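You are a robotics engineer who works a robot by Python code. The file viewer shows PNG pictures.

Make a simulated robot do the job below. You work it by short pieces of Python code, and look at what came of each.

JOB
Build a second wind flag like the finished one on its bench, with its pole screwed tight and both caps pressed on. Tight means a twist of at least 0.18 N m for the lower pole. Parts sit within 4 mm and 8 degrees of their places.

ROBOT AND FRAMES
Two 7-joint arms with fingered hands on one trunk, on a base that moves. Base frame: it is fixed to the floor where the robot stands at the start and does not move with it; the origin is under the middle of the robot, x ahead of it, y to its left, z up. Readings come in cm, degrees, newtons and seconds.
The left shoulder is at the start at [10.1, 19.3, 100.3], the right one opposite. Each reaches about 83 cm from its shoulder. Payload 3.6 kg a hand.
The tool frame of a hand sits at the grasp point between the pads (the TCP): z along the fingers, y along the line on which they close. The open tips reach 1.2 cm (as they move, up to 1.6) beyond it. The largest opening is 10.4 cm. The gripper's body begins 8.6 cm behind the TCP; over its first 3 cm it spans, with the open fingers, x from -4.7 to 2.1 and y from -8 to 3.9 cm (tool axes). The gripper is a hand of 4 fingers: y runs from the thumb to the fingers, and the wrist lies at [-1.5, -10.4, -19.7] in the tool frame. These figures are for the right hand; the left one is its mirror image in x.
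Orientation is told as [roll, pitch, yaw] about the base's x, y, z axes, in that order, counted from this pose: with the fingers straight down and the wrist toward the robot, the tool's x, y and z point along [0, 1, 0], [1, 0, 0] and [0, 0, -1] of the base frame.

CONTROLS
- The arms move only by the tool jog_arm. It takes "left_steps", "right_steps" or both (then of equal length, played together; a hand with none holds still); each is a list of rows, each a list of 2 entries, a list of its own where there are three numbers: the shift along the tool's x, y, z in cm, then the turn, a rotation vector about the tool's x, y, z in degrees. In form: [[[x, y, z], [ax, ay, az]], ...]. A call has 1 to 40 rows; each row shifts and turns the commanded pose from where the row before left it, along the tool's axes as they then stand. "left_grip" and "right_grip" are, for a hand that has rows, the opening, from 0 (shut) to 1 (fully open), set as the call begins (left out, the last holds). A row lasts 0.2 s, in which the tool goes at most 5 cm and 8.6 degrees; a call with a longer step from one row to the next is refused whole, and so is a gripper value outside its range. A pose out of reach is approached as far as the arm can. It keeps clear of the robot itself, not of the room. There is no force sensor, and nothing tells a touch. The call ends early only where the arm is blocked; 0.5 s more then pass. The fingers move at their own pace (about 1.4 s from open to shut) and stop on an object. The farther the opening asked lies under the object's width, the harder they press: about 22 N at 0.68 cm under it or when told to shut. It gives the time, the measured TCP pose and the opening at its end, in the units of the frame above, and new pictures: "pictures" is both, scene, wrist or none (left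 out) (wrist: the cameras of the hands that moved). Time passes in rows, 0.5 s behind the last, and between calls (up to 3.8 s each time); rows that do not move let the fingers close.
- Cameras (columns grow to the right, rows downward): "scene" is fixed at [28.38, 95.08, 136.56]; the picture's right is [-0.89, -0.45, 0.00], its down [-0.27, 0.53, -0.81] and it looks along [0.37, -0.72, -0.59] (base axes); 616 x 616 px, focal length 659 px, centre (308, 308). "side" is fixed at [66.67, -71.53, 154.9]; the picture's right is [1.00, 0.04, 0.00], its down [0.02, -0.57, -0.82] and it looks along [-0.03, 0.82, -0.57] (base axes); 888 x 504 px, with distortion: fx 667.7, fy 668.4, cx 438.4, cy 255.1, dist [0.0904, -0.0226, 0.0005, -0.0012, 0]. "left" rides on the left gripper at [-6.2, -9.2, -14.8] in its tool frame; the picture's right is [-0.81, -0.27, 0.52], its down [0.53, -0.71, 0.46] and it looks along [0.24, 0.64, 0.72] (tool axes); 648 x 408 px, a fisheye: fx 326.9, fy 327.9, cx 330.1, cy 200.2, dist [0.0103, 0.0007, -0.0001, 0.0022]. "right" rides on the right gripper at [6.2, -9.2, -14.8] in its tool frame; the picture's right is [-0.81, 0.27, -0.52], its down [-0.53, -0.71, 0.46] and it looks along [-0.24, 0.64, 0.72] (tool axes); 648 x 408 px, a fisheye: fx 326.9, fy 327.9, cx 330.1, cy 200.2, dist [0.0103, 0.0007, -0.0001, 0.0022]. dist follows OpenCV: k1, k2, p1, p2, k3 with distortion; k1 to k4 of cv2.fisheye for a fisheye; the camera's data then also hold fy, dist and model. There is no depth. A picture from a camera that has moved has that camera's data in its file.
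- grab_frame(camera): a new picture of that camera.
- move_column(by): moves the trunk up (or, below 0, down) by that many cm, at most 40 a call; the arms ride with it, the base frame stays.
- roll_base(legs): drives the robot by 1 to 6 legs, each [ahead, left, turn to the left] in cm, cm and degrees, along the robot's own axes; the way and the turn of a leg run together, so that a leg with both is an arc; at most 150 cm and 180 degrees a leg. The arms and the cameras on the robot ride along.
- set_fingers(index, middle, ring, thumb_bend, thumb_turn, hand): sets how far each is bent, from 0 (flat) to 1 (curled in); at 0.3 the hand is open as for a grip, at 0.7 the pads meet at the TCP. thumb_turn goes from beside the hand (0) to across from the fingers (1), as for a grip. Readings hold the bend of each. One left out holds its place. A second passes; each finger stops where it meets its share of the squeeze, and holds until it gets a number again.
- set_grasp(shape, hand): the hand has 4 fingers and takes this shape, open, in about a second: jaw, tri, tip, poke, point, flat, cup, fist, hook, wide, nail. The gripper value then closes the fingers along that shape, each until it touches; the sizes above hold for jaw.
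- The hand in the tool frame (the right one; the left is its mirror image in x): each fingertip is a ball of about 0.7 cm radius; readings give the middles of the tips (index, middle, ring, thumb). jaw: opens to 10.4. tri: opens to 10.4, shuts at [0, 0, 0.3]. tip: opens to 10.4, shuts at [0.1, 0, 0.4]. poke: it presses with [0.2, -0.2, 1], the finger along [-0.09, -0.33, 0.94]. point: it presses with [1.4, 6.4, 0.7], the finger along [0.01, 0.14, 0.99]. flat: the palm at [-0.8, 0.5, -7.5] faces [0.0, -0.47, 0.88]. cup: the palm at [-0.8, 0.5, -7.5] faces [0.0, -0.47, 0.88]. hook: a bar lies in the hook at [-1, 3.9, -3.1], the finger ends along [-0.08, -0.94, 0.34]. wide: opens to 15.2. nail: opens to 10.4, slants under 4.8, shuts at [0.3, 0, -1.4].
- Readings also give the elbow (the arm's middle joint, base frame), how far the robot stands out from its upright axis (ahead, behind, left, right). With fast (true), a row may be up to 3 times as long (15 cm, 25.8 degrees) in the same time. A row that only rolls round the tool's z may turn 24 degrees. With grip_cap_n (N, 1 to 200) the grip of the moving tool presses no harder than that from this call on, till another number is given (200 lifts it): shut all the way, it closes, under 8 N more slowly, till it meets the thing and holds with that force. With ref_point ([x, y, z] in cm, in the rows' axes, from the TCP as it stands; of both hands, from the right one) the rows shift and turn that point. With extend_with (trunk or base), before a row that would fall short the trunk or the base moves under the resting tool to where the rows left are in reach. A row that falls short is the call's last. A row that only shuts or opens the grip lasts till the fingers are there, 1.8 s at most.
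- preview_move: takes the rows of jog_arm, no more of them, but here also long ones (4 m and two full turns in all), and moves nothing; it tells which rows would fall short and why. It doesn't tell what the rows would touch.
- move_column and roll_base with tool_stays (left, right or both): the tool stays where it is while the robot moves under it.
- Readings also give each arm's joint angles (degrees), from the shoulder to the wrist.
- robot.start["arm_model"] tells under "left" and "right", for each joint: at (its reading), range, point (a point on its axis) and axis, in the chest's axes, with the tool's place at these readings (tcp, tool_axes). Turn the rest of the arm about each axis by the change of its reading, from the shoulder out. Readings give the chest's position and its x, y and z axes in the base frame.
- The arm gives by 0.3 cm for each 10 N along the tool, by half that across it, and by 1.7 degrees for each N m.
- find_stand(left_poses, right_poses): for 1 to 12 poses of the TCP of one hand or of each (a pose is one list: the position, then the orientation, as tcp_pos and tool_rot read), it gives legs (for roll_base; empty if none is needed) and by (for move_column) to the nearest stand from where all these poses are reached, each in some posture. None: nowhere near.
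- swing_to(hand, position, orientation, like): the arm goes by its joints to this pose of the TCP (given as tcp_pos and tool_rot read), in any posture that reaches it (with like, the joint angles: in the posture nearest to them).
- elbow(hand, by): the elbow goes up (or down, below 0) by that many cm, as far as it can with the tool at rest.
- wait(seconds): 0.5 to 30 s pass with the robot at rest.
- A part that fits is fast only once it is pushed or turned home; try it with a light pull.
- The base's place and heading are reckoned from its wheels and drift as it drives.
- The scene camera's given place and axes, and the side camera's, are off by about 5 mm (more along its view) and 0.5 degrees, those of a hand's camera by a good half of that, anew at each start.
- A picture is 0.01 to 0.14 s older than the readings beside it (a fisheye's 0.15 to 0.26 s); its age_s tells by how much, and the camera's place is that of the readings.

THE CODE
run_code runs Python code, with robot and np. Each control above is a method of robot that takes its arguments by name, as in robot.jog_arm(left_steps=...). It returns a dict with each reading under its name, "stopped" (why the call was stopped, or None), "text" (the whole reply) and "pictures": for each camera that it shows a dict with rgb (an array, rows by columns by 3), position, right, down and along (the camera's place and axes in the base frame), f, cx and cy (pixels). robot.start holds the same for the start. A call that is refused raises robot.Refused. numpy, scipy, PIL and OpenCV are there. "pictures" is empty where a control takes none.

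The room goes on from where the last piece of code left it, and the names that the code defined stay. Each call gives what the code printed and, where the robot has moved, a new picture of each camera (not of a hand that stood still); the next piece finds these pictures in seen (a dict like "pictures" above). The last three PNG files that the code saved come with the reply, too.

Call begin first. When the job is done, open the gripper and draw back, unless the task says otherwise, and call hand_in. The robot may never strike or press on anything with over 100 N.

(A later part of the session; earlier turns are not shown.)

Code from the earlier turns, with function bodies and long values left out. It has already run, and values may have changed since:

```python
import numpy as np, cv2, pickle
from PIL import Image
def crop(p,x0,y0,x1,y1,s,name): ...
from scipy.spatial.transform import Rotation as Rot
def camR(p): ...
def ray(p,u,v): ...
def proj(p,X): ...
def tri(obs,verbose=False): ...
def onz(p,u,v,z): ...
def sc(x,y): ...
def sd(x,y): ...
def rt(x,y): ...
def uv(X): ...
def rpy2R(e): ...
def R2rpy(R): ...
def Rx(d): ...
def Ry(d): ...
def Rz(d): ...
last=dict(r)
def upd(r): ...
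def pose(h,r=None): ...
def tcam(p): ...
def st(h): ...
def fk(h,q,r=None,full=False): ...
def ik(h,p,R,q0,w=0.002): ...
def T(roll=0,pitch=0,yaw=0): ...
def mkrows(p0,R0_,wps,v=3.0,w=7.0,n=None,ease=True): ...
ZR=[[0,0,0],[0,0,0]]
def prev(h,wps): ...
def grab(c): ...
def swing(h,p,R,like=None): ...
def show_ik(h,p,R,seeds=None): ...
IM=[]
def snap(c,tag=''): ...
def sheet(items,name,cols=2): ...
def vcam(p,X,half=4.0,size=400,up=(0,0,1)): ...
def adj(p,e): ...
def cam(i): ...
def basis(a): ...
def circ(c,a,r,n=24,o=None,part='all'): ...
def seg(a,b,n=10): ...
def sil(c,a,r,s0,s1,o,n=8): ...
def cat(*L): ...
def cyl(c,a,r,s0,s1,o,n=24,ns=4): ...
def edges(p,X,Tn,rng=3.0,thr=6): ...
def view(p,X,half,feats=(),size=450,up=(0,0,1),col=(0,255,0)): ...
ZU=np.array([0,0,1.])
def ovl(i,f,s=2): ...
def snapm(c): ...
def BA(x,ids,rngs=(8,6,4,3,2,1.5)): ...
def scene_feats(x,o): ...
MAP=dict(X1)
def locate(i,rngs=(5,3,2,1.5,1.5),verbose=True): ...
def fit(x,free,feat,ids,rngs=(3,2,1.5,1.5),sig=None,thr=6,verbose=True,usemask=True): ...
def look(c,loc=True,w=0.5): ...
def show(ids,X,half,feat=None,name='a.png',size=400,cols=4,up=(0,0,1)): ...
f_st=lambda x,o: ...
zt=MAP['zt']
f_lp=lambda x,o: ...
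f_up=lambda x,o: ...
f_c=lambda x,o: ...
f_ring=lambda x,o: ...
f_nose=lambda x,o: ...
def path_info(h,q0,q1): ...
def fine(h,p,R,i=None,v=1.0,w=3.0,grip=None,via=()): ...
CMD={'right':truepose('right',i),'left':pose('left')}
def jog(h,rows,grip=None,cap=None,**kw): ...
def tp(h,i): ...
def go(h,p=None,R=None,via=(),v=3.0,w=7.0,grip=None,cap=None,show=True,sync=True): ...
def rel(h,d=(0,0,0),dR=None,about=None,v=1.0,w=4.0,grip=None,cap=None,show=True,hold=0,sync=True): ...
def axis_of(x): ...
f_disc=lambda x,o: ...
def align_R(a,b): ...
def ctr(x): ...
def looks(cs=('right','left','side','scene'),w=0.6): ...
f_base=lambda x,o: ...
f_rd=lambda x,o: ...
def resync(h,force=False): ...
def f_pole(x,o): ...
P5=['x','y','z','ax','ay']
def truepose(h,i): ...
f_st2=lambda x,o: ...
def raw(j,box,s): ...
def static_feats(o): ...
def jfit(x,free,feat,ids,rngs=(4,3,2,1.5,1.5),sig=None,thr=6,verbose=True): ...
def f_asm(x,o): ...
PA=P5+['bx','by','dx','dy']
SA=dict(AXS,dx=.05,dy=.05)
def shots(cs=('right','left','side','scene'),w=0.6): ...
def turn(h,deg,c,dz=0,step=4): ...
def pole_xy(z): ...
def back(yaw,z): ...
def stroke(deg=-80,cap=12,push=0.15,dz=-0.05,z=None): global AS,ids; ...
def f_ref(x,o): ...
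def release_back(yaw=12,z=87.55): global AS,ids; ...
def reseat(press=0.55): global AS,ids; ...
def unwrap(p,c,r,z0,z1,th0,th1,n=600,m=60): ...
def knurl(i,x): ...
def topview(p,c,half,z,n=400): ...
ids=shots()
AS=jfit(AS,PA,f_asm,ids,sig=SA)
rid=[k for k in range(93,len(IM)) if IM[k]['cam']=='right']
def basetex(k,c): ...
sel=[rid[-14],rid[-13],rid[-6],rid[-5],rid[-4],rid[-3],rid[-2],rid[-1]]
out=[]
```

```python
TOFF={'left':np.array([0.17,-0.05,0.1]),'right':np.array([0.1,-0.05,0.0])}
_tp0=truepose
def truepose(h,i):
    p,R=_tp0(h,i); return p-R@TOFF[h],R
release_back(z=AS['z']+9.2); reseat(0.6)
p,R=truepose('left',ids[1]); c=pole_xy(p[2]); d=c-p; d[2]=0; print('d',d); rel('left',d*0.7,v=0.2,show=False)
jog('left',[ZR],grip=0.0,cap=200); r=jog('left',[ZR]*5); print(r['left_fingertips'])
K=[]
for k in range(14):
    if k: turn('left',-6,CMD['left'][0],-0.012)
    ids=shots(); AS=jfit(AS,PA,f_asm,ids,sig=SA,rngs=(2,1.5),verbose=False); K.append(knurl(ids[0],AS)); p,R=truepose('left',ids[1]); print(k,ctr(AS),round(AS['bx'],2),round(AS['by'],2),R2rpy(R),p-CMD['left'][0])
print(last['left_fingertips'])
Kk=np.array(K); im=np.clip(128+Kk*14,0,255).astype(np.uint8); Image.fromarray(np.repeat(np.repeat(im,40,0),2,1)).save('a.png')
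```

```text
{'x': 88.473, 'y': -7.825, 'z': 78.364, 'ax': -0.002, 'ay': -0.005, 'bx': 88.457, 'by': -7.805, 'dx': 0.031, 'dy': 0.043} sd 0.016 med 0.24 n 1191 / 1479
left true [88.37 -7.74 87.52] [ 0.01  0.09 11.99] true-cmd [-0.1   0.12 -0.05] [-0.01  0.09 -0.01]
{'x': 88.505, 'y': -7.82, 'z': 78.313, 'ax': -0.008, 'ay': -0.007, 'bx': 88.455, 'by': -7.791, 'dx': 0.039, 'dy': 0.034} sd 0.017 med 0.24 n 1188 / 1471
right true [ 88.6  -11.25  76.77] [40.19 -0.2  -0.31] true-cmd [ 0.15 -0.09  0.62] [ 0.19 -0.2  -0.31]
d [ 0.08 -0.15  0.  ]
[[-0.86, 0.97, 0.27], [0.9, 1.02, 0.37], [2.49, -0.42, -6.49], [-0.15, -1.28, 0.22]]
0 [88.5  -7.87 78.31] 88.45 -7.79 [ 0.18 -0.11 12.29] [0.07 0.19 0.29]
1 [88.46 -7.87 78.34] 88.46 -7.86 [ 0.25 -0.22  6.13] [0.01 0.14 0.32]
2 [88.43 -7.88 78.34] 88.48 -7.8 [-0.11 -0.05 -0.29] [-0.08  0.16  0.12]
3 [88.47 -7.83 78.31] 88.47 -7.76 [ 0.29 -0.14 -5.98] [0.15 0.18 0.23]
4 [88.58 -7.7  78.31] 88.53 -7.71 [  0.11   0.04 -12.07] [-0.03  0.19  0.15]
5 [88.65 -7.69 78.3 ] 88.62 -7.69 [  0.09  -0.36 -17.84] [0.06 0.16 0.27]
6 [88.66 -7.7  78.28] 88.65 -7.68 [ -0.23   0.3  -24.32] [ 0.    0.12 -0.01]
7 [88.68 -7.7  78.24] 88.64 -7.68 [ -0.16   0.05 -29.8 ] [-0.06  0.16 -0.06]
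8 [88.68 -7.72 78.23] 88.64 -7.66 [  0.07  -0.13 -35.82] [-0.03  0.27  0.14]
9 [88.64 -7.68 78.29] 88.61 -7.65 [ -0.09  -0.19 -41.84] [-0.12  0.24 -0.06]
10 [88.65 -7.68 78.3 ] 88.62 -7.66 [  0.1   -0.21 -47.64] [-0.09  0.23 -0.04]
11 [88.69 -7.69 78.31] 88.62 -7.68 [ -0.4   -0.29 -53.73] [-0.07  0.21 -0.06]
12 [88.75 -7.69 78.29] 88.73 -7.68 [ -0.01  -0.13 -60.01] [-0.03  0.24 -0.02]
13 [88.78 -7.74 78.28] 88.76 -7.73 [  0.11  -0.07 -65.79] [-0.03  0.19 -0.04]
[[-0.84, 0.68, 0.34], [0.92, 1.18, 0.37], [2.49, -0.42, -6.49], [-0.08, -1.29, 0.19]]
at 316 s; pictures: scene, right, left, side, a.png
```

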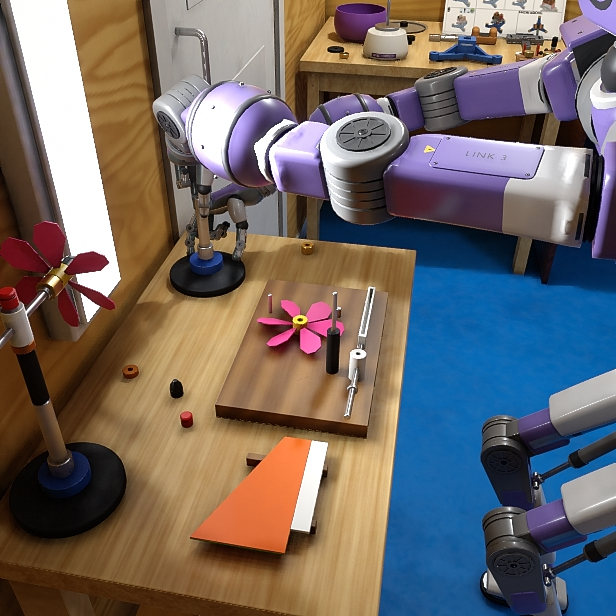

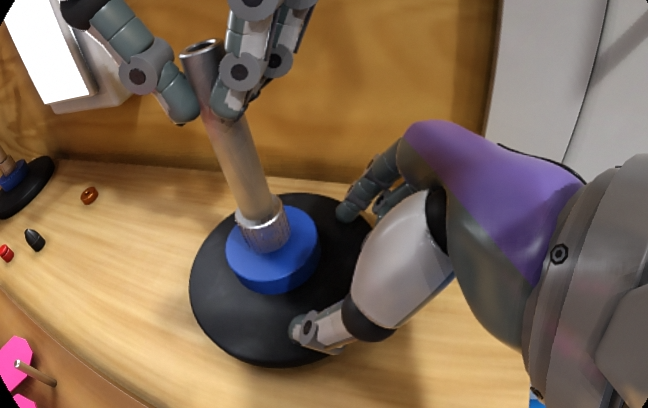

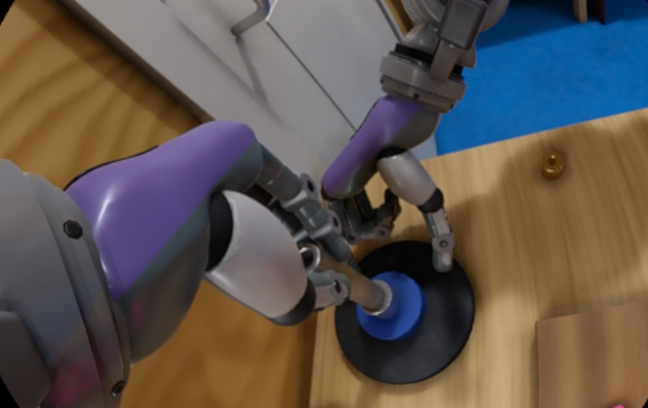

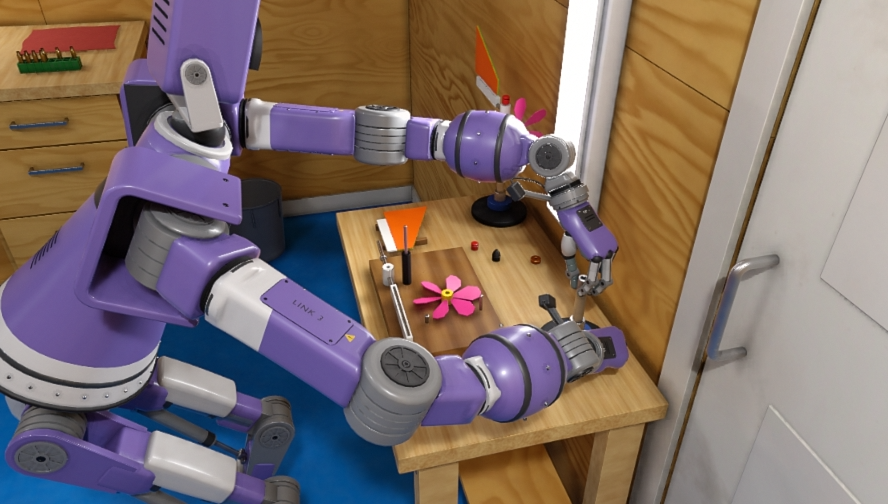

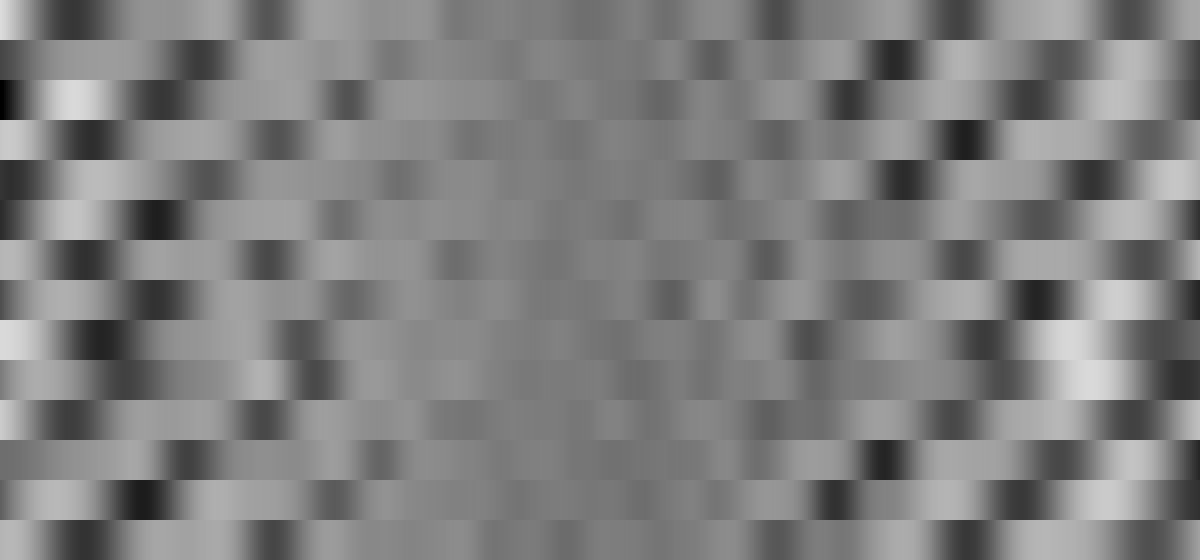

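```python
def stroke(deg=-80,cap=15,dz=-0.04,drift=(-0.45,-0.1)):
    global AS,ids
    p,R=truepose('left',ids[1]); d=pole_xy(p[2])-p; d[2]=0
    rel('left',d*0.7,v=0.2,show=False)
    jog('left',[ZR],grip=0.0,cap=cap); jog('left',[ZR]*2)
    p,R=CMD['left']; n=int(np.ceil(abs(deg)/5)); dd=np.array([drift[0],drift[1],dz])
    jog('left',mkrows(p,R,[(p+dd*k/n,Rz(deg*k/n)@R) for k in range(1,n+1)],n=1)); resync('left')
    ids=shots(); AS=jfit(AS,PA,f_asm,ids,sig=SA,verbose=False); p,R=truepose('left',ids[1])
    print('pole',ctr(AS),'tilt %.3f %.3f'%(AS['ax'],AS['ay']),'base %.2f %.2f'%(AS['bx'],AS['by']),'hand-cmd',p-CMD['left'][0],'tips',np.array(last['left_fingertips'])[[0,1,3],:2].ravel())
def release_back(yaw=12):
    global AS,ids
    jog('left',[ZR]*3,grip=0.3); back(yaw,AS['z']+9.2); ids=shots(); AS=jfit(AS,PA,f_asm,ids,sig=SA,verbose=False); print('  free',ctr(AS),truepose('left',ids[1])[0]-CMD['left'][0])
for k in range(4):
    release_back(); stroke()
```

```text
free [88.79 -7.67 78.32] [-0.12  0.11 -0.18]
pole [89.03 -7.82 78.31] tilt -0.001 -0.013 base 89.03 -7.83 hand-cmd [ 0.    0.26 -0.15] tips [-0.82  0.31  0.99  1.31  0.04 -1.19]
  free [89.06 -7.82 78.27] [-0.37 -0.02 -0.1 ]
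  !! off command left [-0.3   0.58 -0.  ] [-0.26 -0.43  0.4 ]
pole [88.97 -7.87 78.25] tilt -0.001 -0.010 base 88.98 -7.88 hand-cmd [-0.24  0.14 -0.1 ] tips [-0.79  0.74  0.9   1.32  0.11 -1.17]
  free [88.98 -7.94 78.23] [-0.32  0.01 -0.11]
pole [88.95 -7.9  78.26] tilt -0.002 -0.008 base 88.95 -7.89 hand-cmd [-0.06  0.19  0.08] tips [-0.73  0.79  1.02  1.24  0.07 -1.26]
  free [88.96 -7.92 78.21] [-0.41  0.04  0.09]
pole [88.96 -7.9  78.19] tilt -0.005 -0.008 base 88.93 -7.89 hand-cmd [-0.24  0.13  0.03] tips [-0.84  0.67  0.88  1.32  0.04 -1.16]
at 374 s; pictures: scene, side
```

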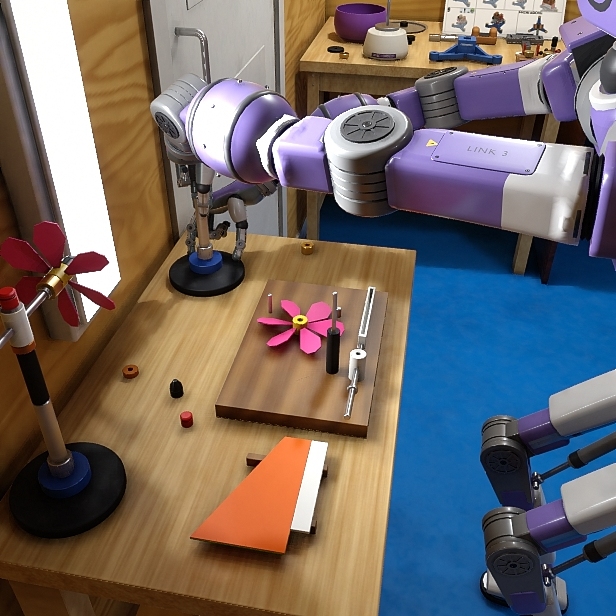

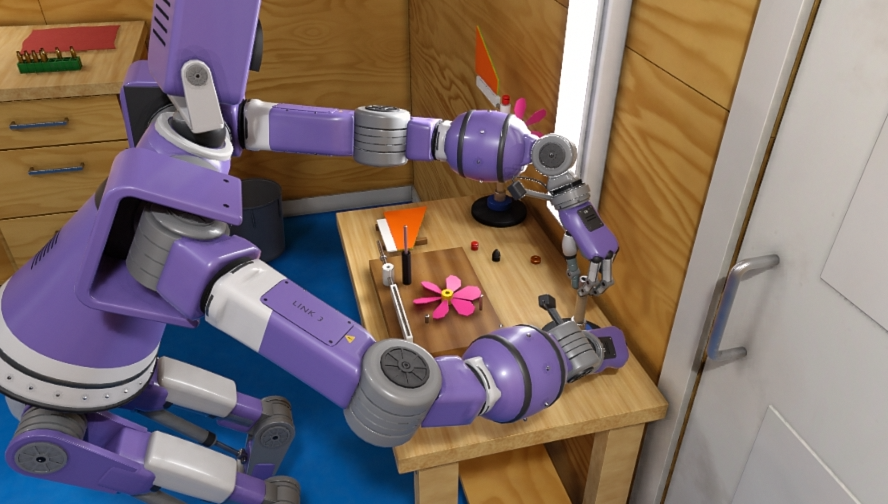

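```python
for k in range(6):
    release_back(); stroke(drift=(-0.5,-0.1))
    if abs(AS['bx']-88.7)>0.8 or abs(AS['by']+7.9)>0.6: break
show(ids,[88.9,-7.9,79],3,[],size=450,cols=4)
```

```text
free [88.96 -7.92 78.21] [-0.46 -0.03  0.05]
pole [88.91 -7.87 78.19] tilt -0.000 -0.010 base 88.93 -7.89 hand-cmd [-0.04  0.16  0.08] tips [-0.76  1.01  0.95  1.23  0.11 -1.27]
  !! off command left [-0.46  0.23  0.34] [-0.41 -0.06  0.2 ]
  free [88.95 -7.93 78.14] [-0.4   0.05  0.1 ]
pole [88.92 -7.87 78.12] tilt 0.003 -0.015 base 88.92 -7.89 hand-cmd [-0.06  0.23  0.11] tips [-0.76  0.93  1.08  1.16  0.06 -1.33]
  free [88.95 -7.91 78.11] [-0.38  0.01  0.19]
pole [88.93 -7.91 78.08] tilt -0.003 -0.008 base 88.91 -7.89 hand-cmd [-0.04  0.23  0.16] tips [-0.79  1.02  1.01  1.18 -0.03 -1.23]
  free [88.97 -7.87 78.08] [-0.41 -0.08  0.2 ]
  !! off command left [0.01 0.47 0.38] [-0.2 -0.3  0.4]
pole [88.92 -7.89 78.02] tilt -0.001 -0.006 base 88.90 -7.88 hand-cmd [-0.2   0.16  0.24] tips [-0.76  0.77  0.88  1.25  0.12 -1.17]
  free [88.95 -7.88 78.03] [-0.44 -0.01  0.31]
  !! off command left [-0.37  0.23  0.43] [-0.47 -0.2   0.2 ]
pole [88.91 -7.88 78.07] tilt -0.003 -0.010 base 88.91 -7.88 hand-cmd [-0.17  0.13  0.28] tips [-0.77  0.68  0.9   1.27  0.   -1.38]
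  !! off command left [-0.44  0.21  0.45] [-0.47 -0.2   0.4 ]
  free [88.94 -7.9  78.02] [-0.45 -0.05  0.29]
pole [88.91 -7.9  77.94] tilt -0.001 -0.004 base 88.90 -7.88 hand-cmd [-0.05  0.21  0.3 ] tips [-0.81  0.86  0.97  1.17  0.11 -1.16]
at 457 s; pictures: scene, side, a.png
```

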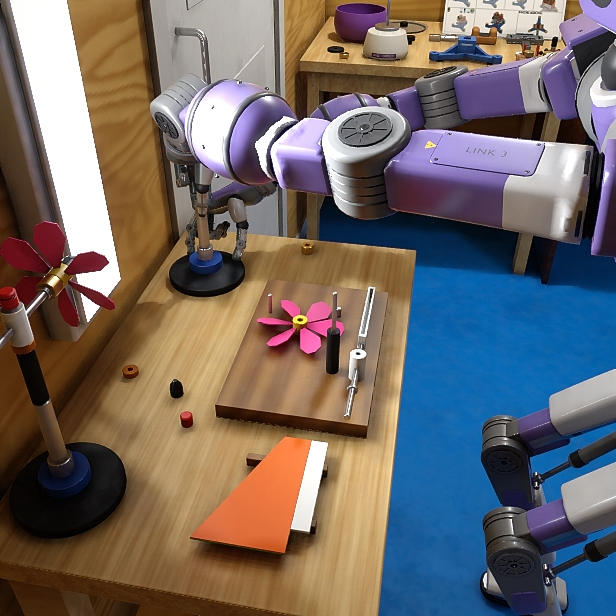

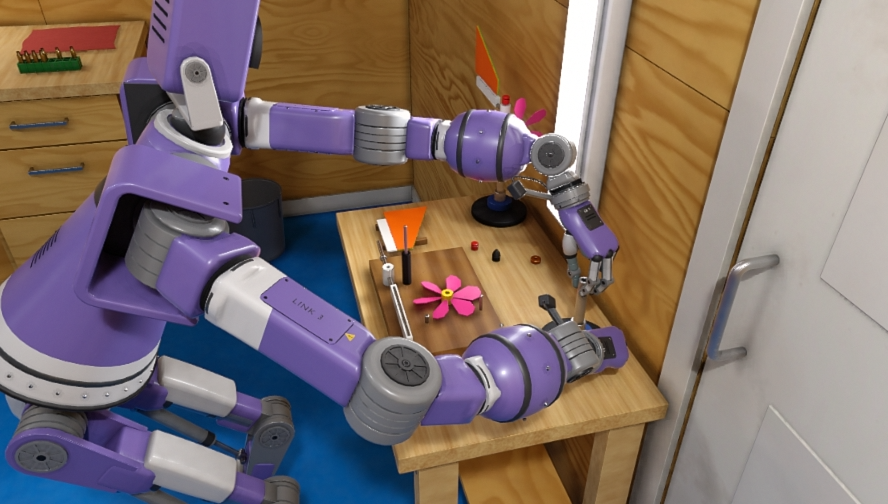

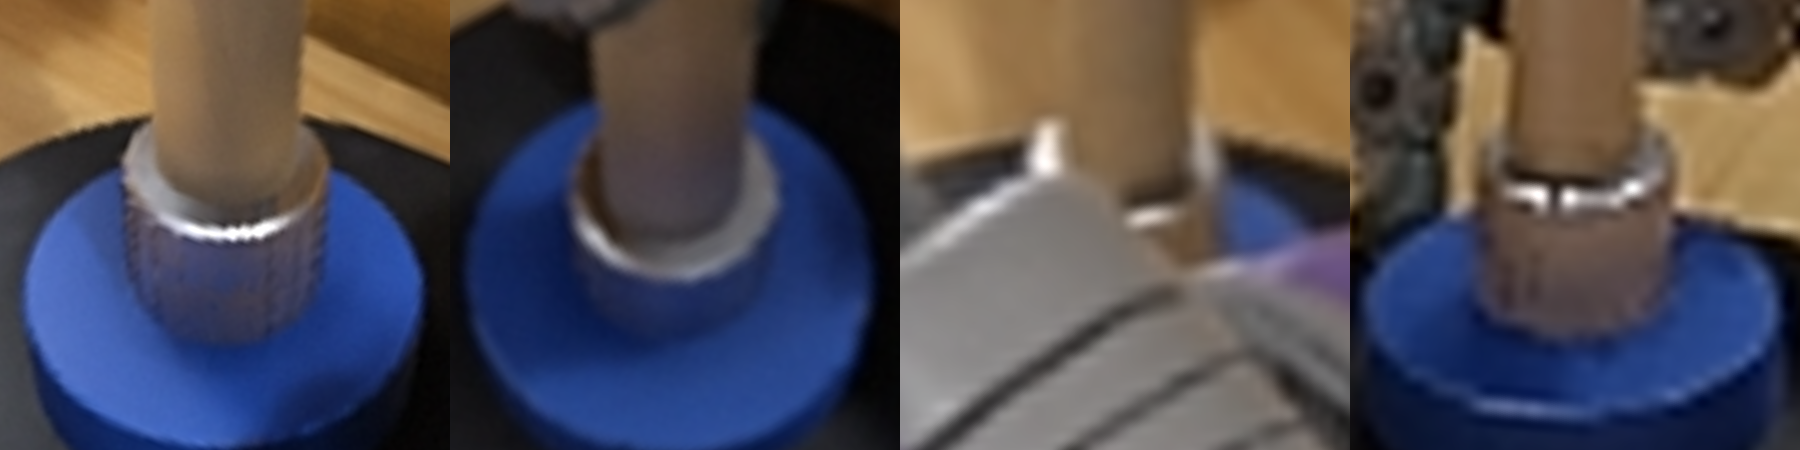

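```python
th_=np.linspace(160,280,600)
def kphase(k): 
    z=(-k*np.hanning(600)**.3*np.exp(1j*np.radians(th_*20))).sum(); return np.degrees(np.angle(z))/20,abs(z)/600
def tstroke(n=13,step=-6,cap=200,drift=(-0.5,-0.1),close=True):
    global AS,ids
    if close:
        p,R=truepose('left',ids[1]); CMD['left']=(np.array([*CMD['left'][0][:2],p[2]]),CMD['left'][1]); d=pole_xy(p[2])-p; d[2]=0
        rel('left',d*0.7,v=0.2,show=False)
        jog('left',[ZR],grip=0.0,cap=cap); jog('left',[ZR]*4)
    K=[];ph=[];zs=[];lag=[]
    for k in range(n+1):
        if k:
            p,R=CMD['left']; dd=np.array([drift[0],drift[1],-0.03])*abs(step)/80
            jog('left',mkrows(p,R,[(p+dd*j/2,Rz(step*j/2)@R) for j in (1,2)],n=1))
        ids=shots(); AS=jfit(AS,PA,f_asm,ids,sig=SA,rngs=(2,1.5),verbose=False); K.append(knurl(ids[0],AS)); ph.append(kphase(K[-1])[0]); zs.append(AS['z'])
        p,R=truepose('left',ids[1]); lag.append(np.degrees(Rot.from_matrix(R@CMD['left'][1].T).as_rotvec()[2]))
    d=(np.diff(ph)+12)%18-12
    print('turned',d.round(1),'sum %.0f'%d.sum()); print('z',np.round(zs,2)); print('lag',np.round(lag,2)); print('base %.2f %.2f'%(AS['bx'],AS['by']),np.array(last['left_fingertips'])[[0,1,3]].ravel())
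    im=np.clip(128+np.array(K)*14,0,255).astype(np.uint8); return np.dstack([np.repeat(im,25,0)]*3),d
out=[]
for k in range(3):
    release_back(); im,d=tstroke(); out.append(im)
    if d.sum()>-55: break
sheet(out,'a.png',3)
```

```text
!! off command left [-0.21  0.32  0.49] [-0.25 -0.26  0.5 ]
  free [88.93 -7.92 77.97] [-0.45 -0.04  0.28]
turned [  4.9   5.1  -0.1 -11.6  -7.2 -10.4  -1.4  -0.4  -7.6  -0.6 -10.3  -3.8   0.8] sum -43
z [78.01 78.03 78.   78.02 78.01 78.01 77.95 77.96 77.97 77.95 77.94 77.9  77.88 77.9 ]
lag [ 0.45  0.47  0.44 -0.07  0.42  0.43  0.42  0.12  0.1  -0.17  0.03  0.33  0.32  0.1 ]
base 88.89 -7.88 [-1.46  0.37  0.49  1.42  0.7   0.42 -0.46  0.19 -0.08]
at 488 s; pictures: scene, right, left, side, a.png
```

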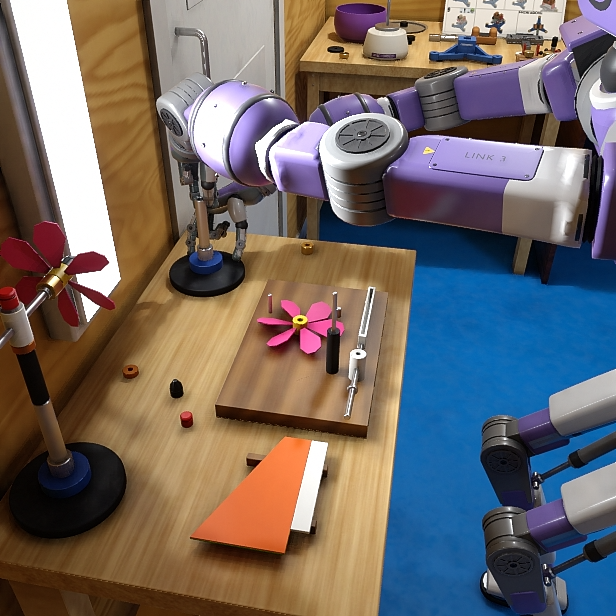

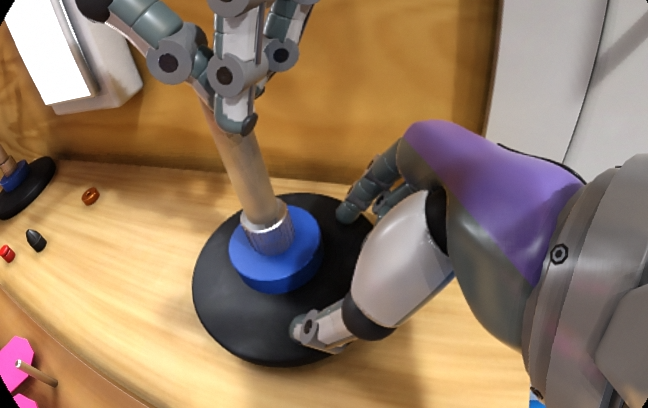

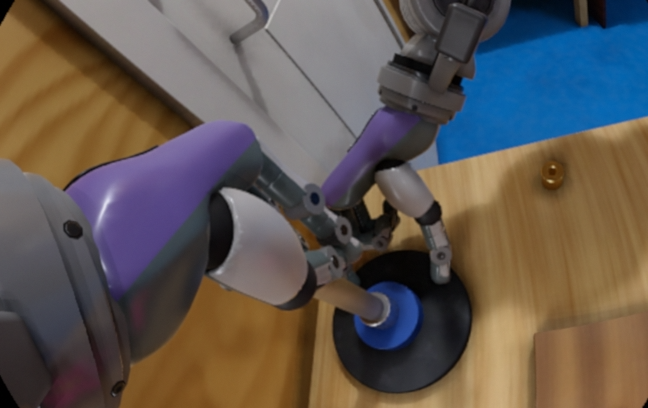

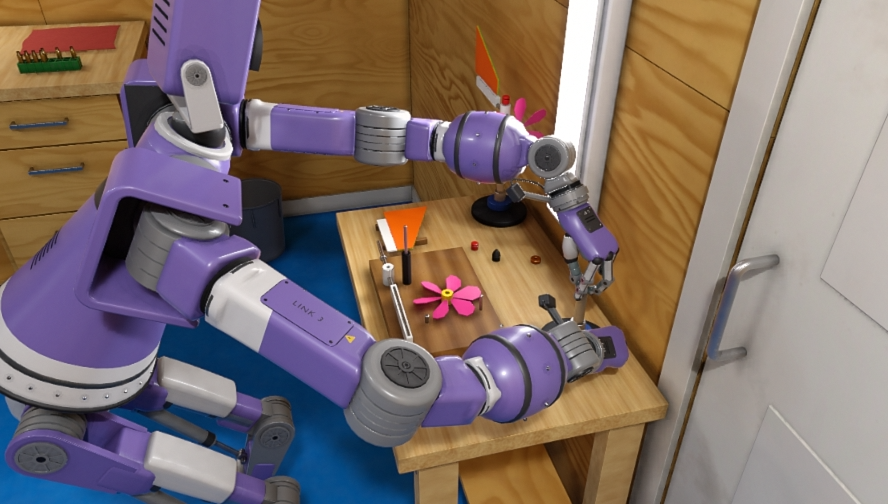

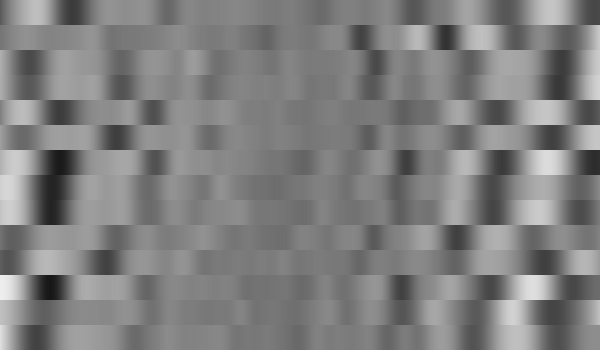

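```python
jog('left',[ZR]*4,grip=0.35); print(last['left_fingertips'])
release_back(); im,d=tstroke(cap=15); out=[im]
if d.sum()<-55:
    release_back(); im,d=tstroke(cap=15); out.append(im)
sheet(out,'a.png',3)
```

```text
[[-0.84, 2.46, 0.33], [0.86, 2.62, 0.42], [2.43, -0.65, -5.55], [0.02, -2.76, 0.29]]
  free [88.88 -7.79 77.93] [-0.5  -0.1   0.07]
turned [ -2.7 -11.1  -6.3  -0.9   2.4  -2.2  -9.3 -10.7 -11.4   5.7  -2.6  -8.    4.5] sum -53
z [77.9  77.88 77.86 77.8  77.78 77.71 77.59 77.49 77.38 77.41 77.41 77.36 77.39 77.38]
lag [0.17 0.07 0.29 0.24 0.35 0.36 0.24 0.31 0.26 0.5  0.45 0.81 0.41 0.57]
base 89.24 -7.66 [-0.66 -0.35  0.25  0.95  1.05  0.44 -0.08 -0.79  0.24]
at 520 s; pictures: scene, right, left, side, a.png
```

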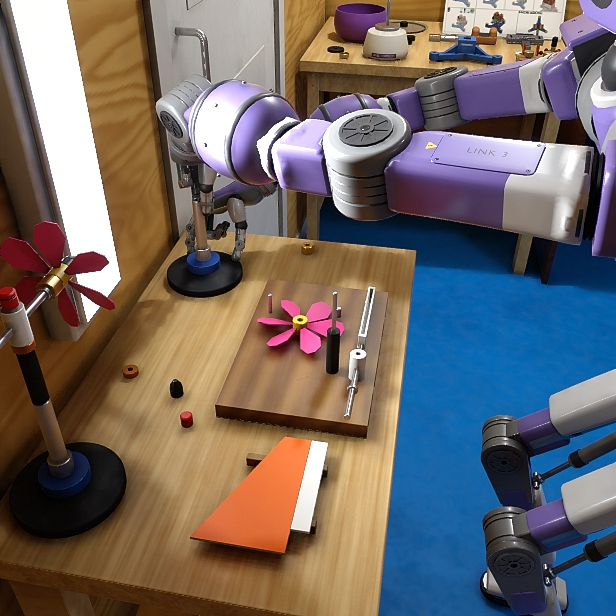

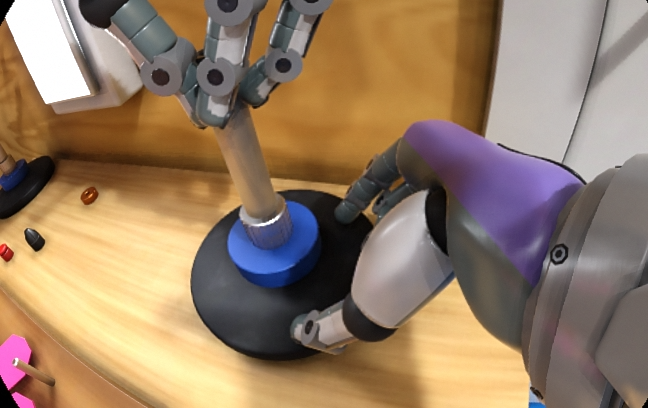

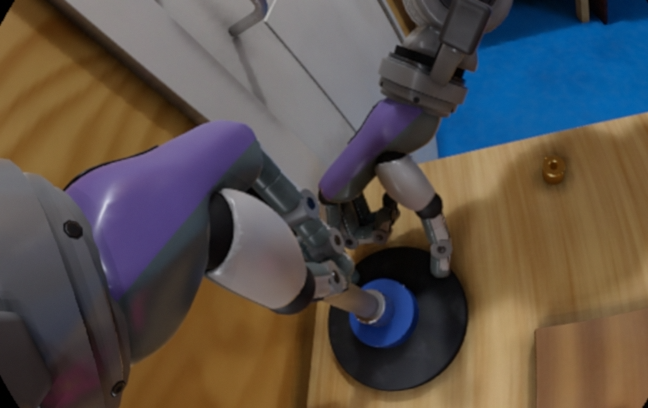

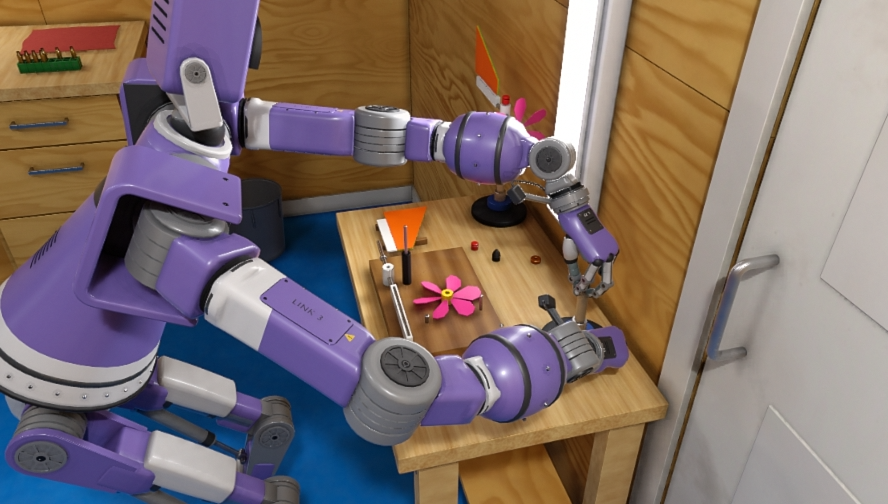

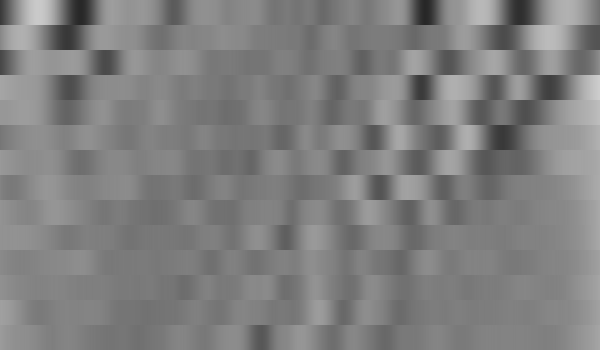

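```python
jog('left',[ZR]*4,grip=0.4); rel('left',[-0.5,0,5],v=1.5,sync=False); turn('left',40,CMD['left'][0],0,7)
def f_asm2(x,o):
    return cat(f_base(dict(x=x['x'],y=x['y']),o),cyl([x['x']+x['dx'],x['y']+x['dy'],77.82],ZU,MAP['lR'],-MAP['lh'],0,o,40,2),f_pole(dict(x,x=x['x']+.02,y=x['y']-.02),o))
ids=shots(); 
B=fit(dict(x=89.3,y=-7.7),['x','y'],f_base,ids,rngs=(8,5,3,2))
AS=jfit(dict(x=B['x'],y=B['y'],z=77.9,ax=0,ay=0,dx=.03,dy=.03),['x','y','z','dx','dy'],f_asm2,ids,sig=SA)
CMD['left']=tp('left',ids[1]); tp('right',ids[0])
show(ids,ctr(AS)+[0,0,3],8,[lambda o:f_asm2(AS,o)],size=600,cols=2)
```

```text
left p [87.87 -8.12 92.24] rpy [  0.4  -0.3 -65.4] w 4.11 q [122.   -6.5 -80.1  33.1  98.6 -61.6 -30.2] elb [ 60.88  17.76 109.86]
{'x': 89.285, 'y': -7.55} sd [0.009, 0.014] med 0.4 n 118 / 186
{'x': 89.187, 'y': -7.588, 'z': 77.871, 'dx': 0.032, 'dy': 0.038} sd 0.014 med 0.25 n 1176 / 1484
left true [87.9  -8.3  92.17] [ -0.1   -0.24 -25.77] true-cmd [-0.5   0.04  0.04] [-0.2  -0.17  0.23]
right true [ 88.67 -11.2   76.84] [40.31 -1.1  -0.2 ] true-cmd [ 0.22 -0.03  0.69] [ 0.31 -1.1  -0.2 ]
at 525 s; pictures: scene, right, left, side, a.png
```

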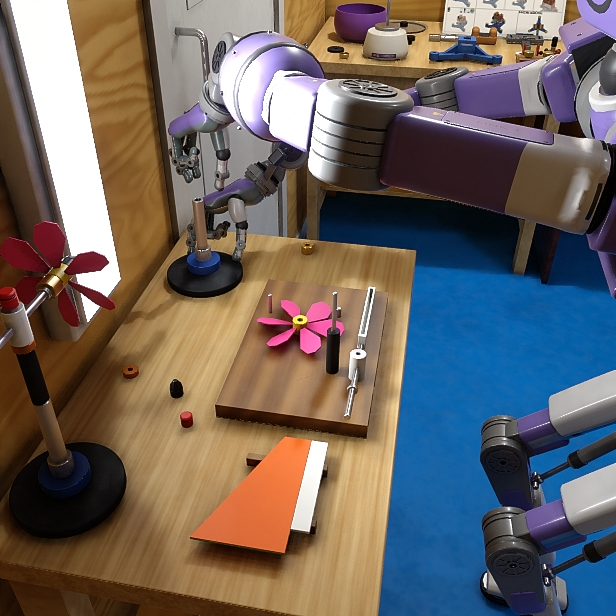

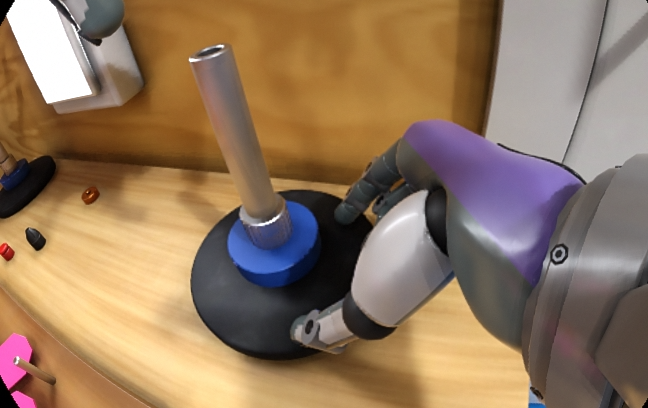

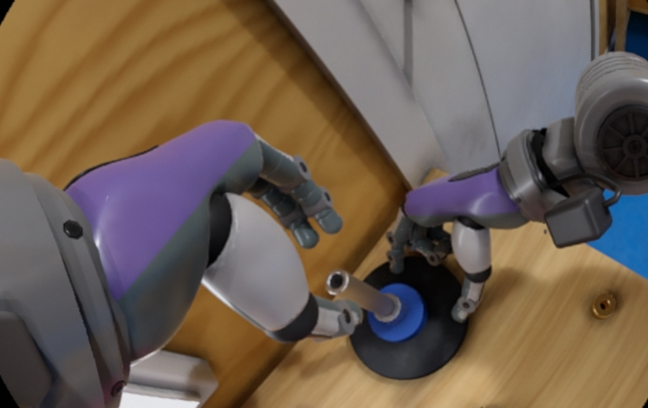

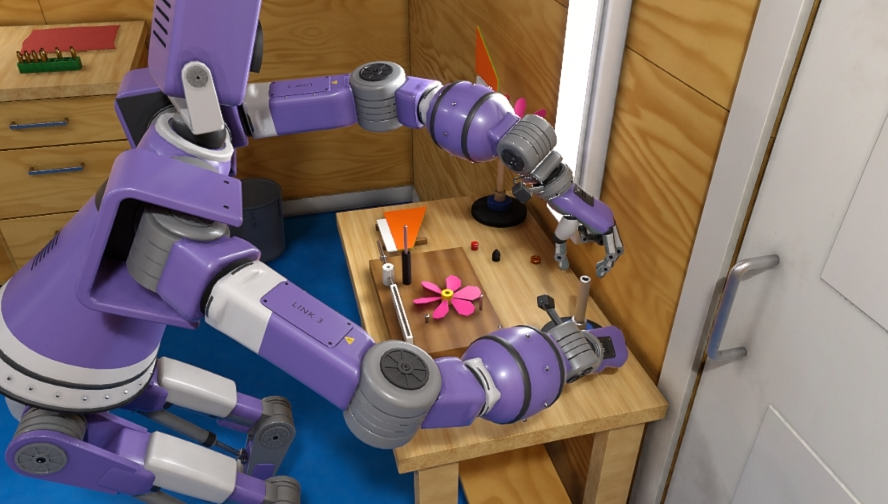

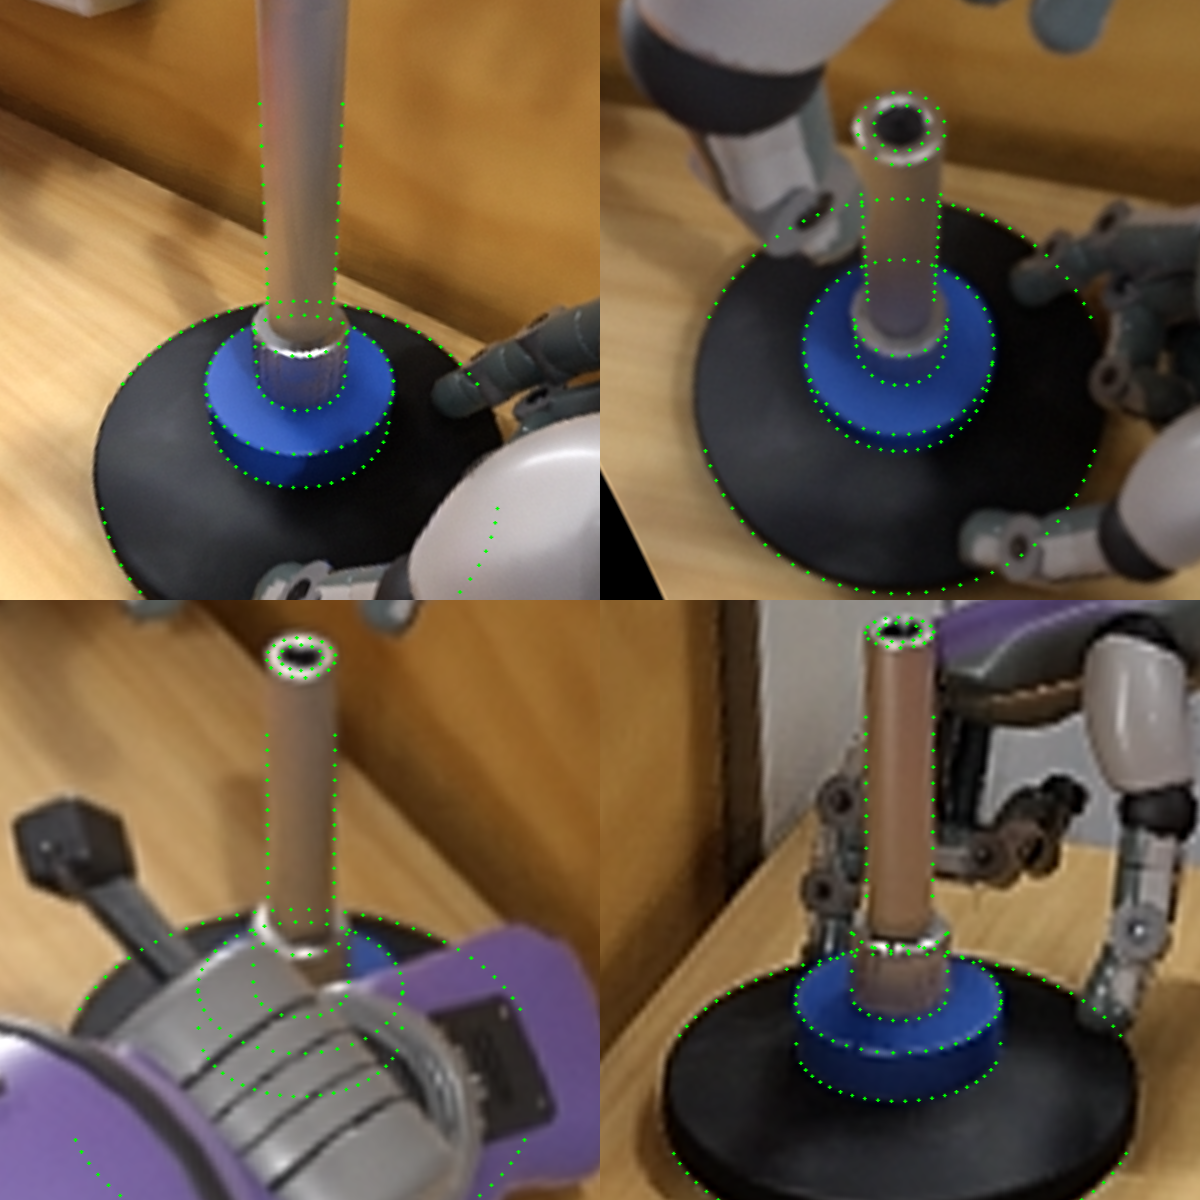

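```python
rel('right',[0,-1,3.0],v=0.6,sync=False)
go('left',[AS['x'],AS['y'],86.9],T(yaw=-25.8),via=[([AS['x'],AS['y'],91],None)],v=1,grip=0.3)
ids=shots(); AS=jfit(AS,['x','y','z','dx','dy'],f_asm2,ids,sig=SA); p,R=tp('left',ids[1]); CMD['right']=tp('right',ids[0])
d=ctr(AS)-p; d[2]=0; rel('left',d,v=0.2,show=False)
jog('left',[ZR],grip=0.0,cap=12); r=jog('left',[ZR]*3); print(r['left_fingertips'])
rel('left',[0,0,0.9],v=0.15,sync=False)
ids=shots(); print(last['left_fingertips'])
def f_asm3(x,o):
    a=axis_of(x); b=ctr(x)
    return cat(circ(b+a*(zt+MAP['bh']-77.87),a,MAP['bR'],64,o,'far'),circ(b+a*(zt-77.87),a,MAP['bR'],64,o,'near'),cyl(b+[.03,.04,-.05],a,MAP['lR'],-MAP['lh'],0,o,40,2),f_pole(x,o))
A3=jfit(dict(AS,z=78.2),P5,f_asm3,ids,sig=SA,rngs=(6,4,3,2,1.5)); tp('left',ids[1])
show(ids,ctr(A3)+[0,0,3],8,[lambda o:f_asm3(A3,o)],size=450,cols=4)
```

```text
right p [ 88.53 -12.03  79.2 ] rpy [39.8 -0.2  0.1] w 6.85 q [ 97.4  46.7 -78.4  71.8 101.7 -29.   21.3] elb [ 51.44 -35.06 100.1 ]
left p [89.33 -7.34 86.87] rpy [ -0.3   0.  -25.6] w 3.07 q [120.6  -2.9 -94.4  50.1  71.3 -53.3  34.8] elb [ 61.19  19.86 109.01]
{'x': 89.186, 'y': -7.607, 'z': 77.887, 'dx': 0.039, 'dy': 0.047} sd 0.013 med 0.25 n 1198 / 1489
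left true [89.23 -7.65 86.79] [ -0.37   0.17 -25.63] true-cmd [ 0.05 -0.06 -0.11] [-0.26  0.32  0.17]
right true [ 88.52 -12.21  79.14] [40.09  0.02 -0.03] true-cmd [ 0.07 -0.05 -0.01] [ 0.09  0.02 -0.03]
[[-0.86, 0.8, 0.36], [0.89, 1.18, 0.37], [2.52, -0.48, -6.47], [-0.01, -1.38, 0.34]]
left p [89.29 -7.33 87.15] rpy [ -0.2   0.4 -25.7] w 0.76 q [120.8  -2.8 -94.   50.3  71.4 -54.   34.6] elb [ 60.82  19.77 109.24]
[[-0.86, 0.8, 0.36], [0.89, 1.18, 0.37], [2.45, -0.49, -6.62], [-0.01, -1.38, 0.34]]
{'x': 89.187, 'y': -7.581, 'z': 77.949, 'ax': 0.0, 'ay': -0.002} sd 0.013 med 0.24 n 1206 / 1499
left true [89.16 -7.62 87.15] [ -0.24   0.54 -25.82] true-cmd [ 0.02 -0.07 -0.65] [ 0.02  0.59 -0.02]
at 535 s; pictures: scene, right, left, side, a.png
```

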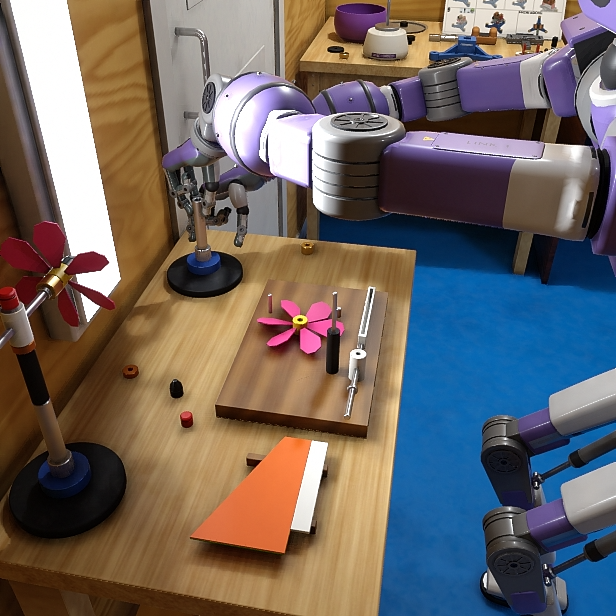

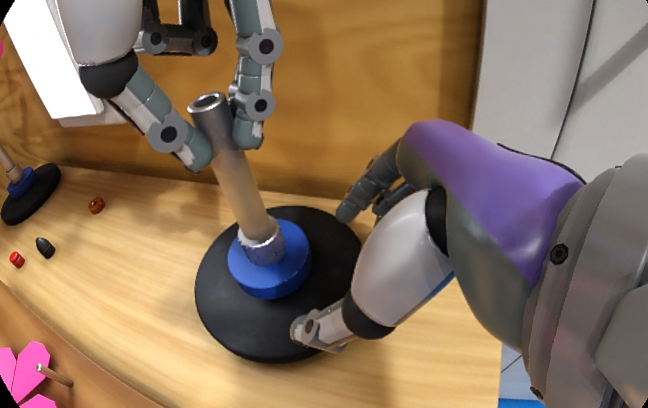

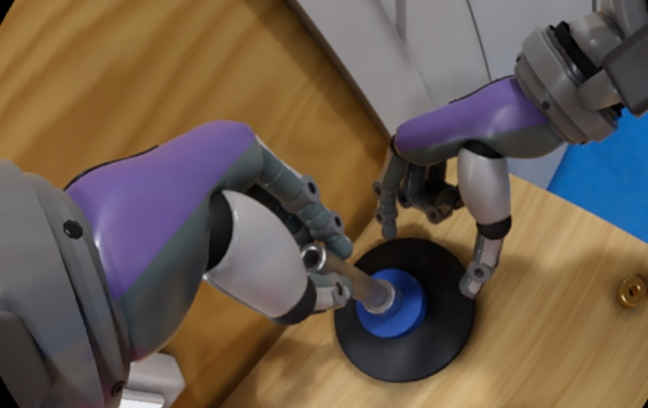

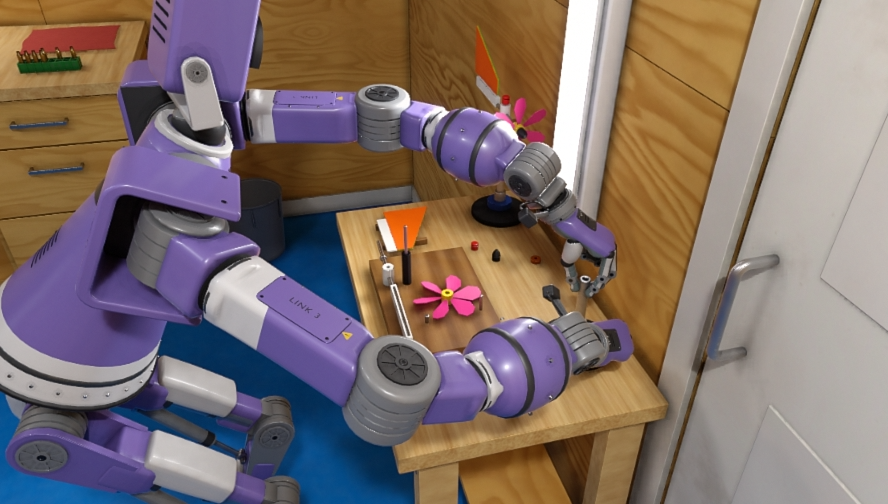

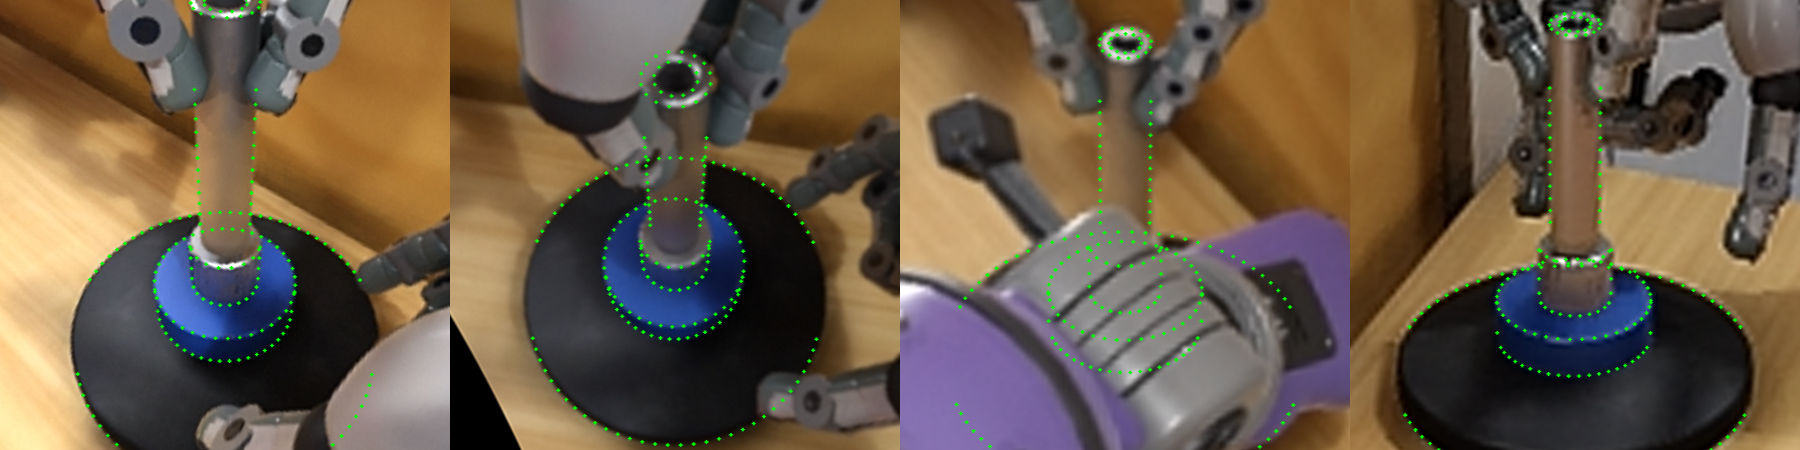

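```python
rel('left',[0,0,0.15],v=0.1,show=False,sync=False); rel('left',[-3.2,-0.6,0],v=0.25,show=False,sync=False); rel('left',[0,0,-1.0],v=0.15,sync=False)
print(last['left_fingertips'])
jog('left',[ZR]*4,grip=0.4); rel('left',[0,0,6],v=1.5,sync=False)
ids=shots()
B=fit(dict(x=86.1,y=-8.2),['x','y'],f_base,ids,rngs=(8,5,3,2))
AS=jfit(dict(AS,x=B['x'],y=B['y']),['x','y','z','dx','dy'],f_asm2,ids,sig=SA); CMD['left']=tp('left',ids[1])
RL=T(roll=-50,yaw=25)
for yw in (25,-10): show_ik('left',[AS['x'],AS['y'],79.3],T(roll=-50,yaw=yw),[last['left_joint angles'],[130,30,-100,70,90,-20,10]])
```

```text
left p [86.73 -8.15 88.06] rpy [  0.1  -1.2 -25.5] w 0.79 q [124.    0.9 -96.6  62.8  67.5 -55.2  45.7] elb [ 61.29  21.93 109.93]
[[-0.84, 0.73, 0.4], [0.77, 1.56, 0.46], [2.48, -0.4, -6.64], [-0.09, -0.91, 0.22]]
left p [86.09 -7.86 93.06] rpy [  0.    0.1 -25.6] w 4.11 q [128.8   1.1 -94.   63.1  72.9 -60.3  42.8] elb [ 61.29  22.   112.9 ]
{'x': 86.335, 'y': -8.22} sd [0.021, 0.019] med 0.84 n 43 / 117
{'x': 86.296, 'y': -8.369, 'z': 78.185, 'dx': -0.009, 'dy': 0.015} sd 0.021 med 0.25 n 868 / 1178
left true [86.01 -8.15 93.05] [  0.     0.08 -25.53] true-cmd [ 0.07 -0.    0.1 ] [0.04 0.07 0.27]
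left [ 83.   9. -69.  80.   3. -53. 119.] err 0.00 elb [54.67 26.33 90.43]
left [ 80.   7. -64.  80.   2. -54. 115.] err 0.00 elb [53.84 25.74 89.35]
left [ 97.  13. -82.  62.  82. -22.  46.] err 0.00 elb [58.22 28.76 96.73]
left [ 109.   13. -104.   62.  103.  -10.   44.] err 0.00 elb [ 59.99  28.53 101.48]
at 545 s; pictures: scene, left, side
```

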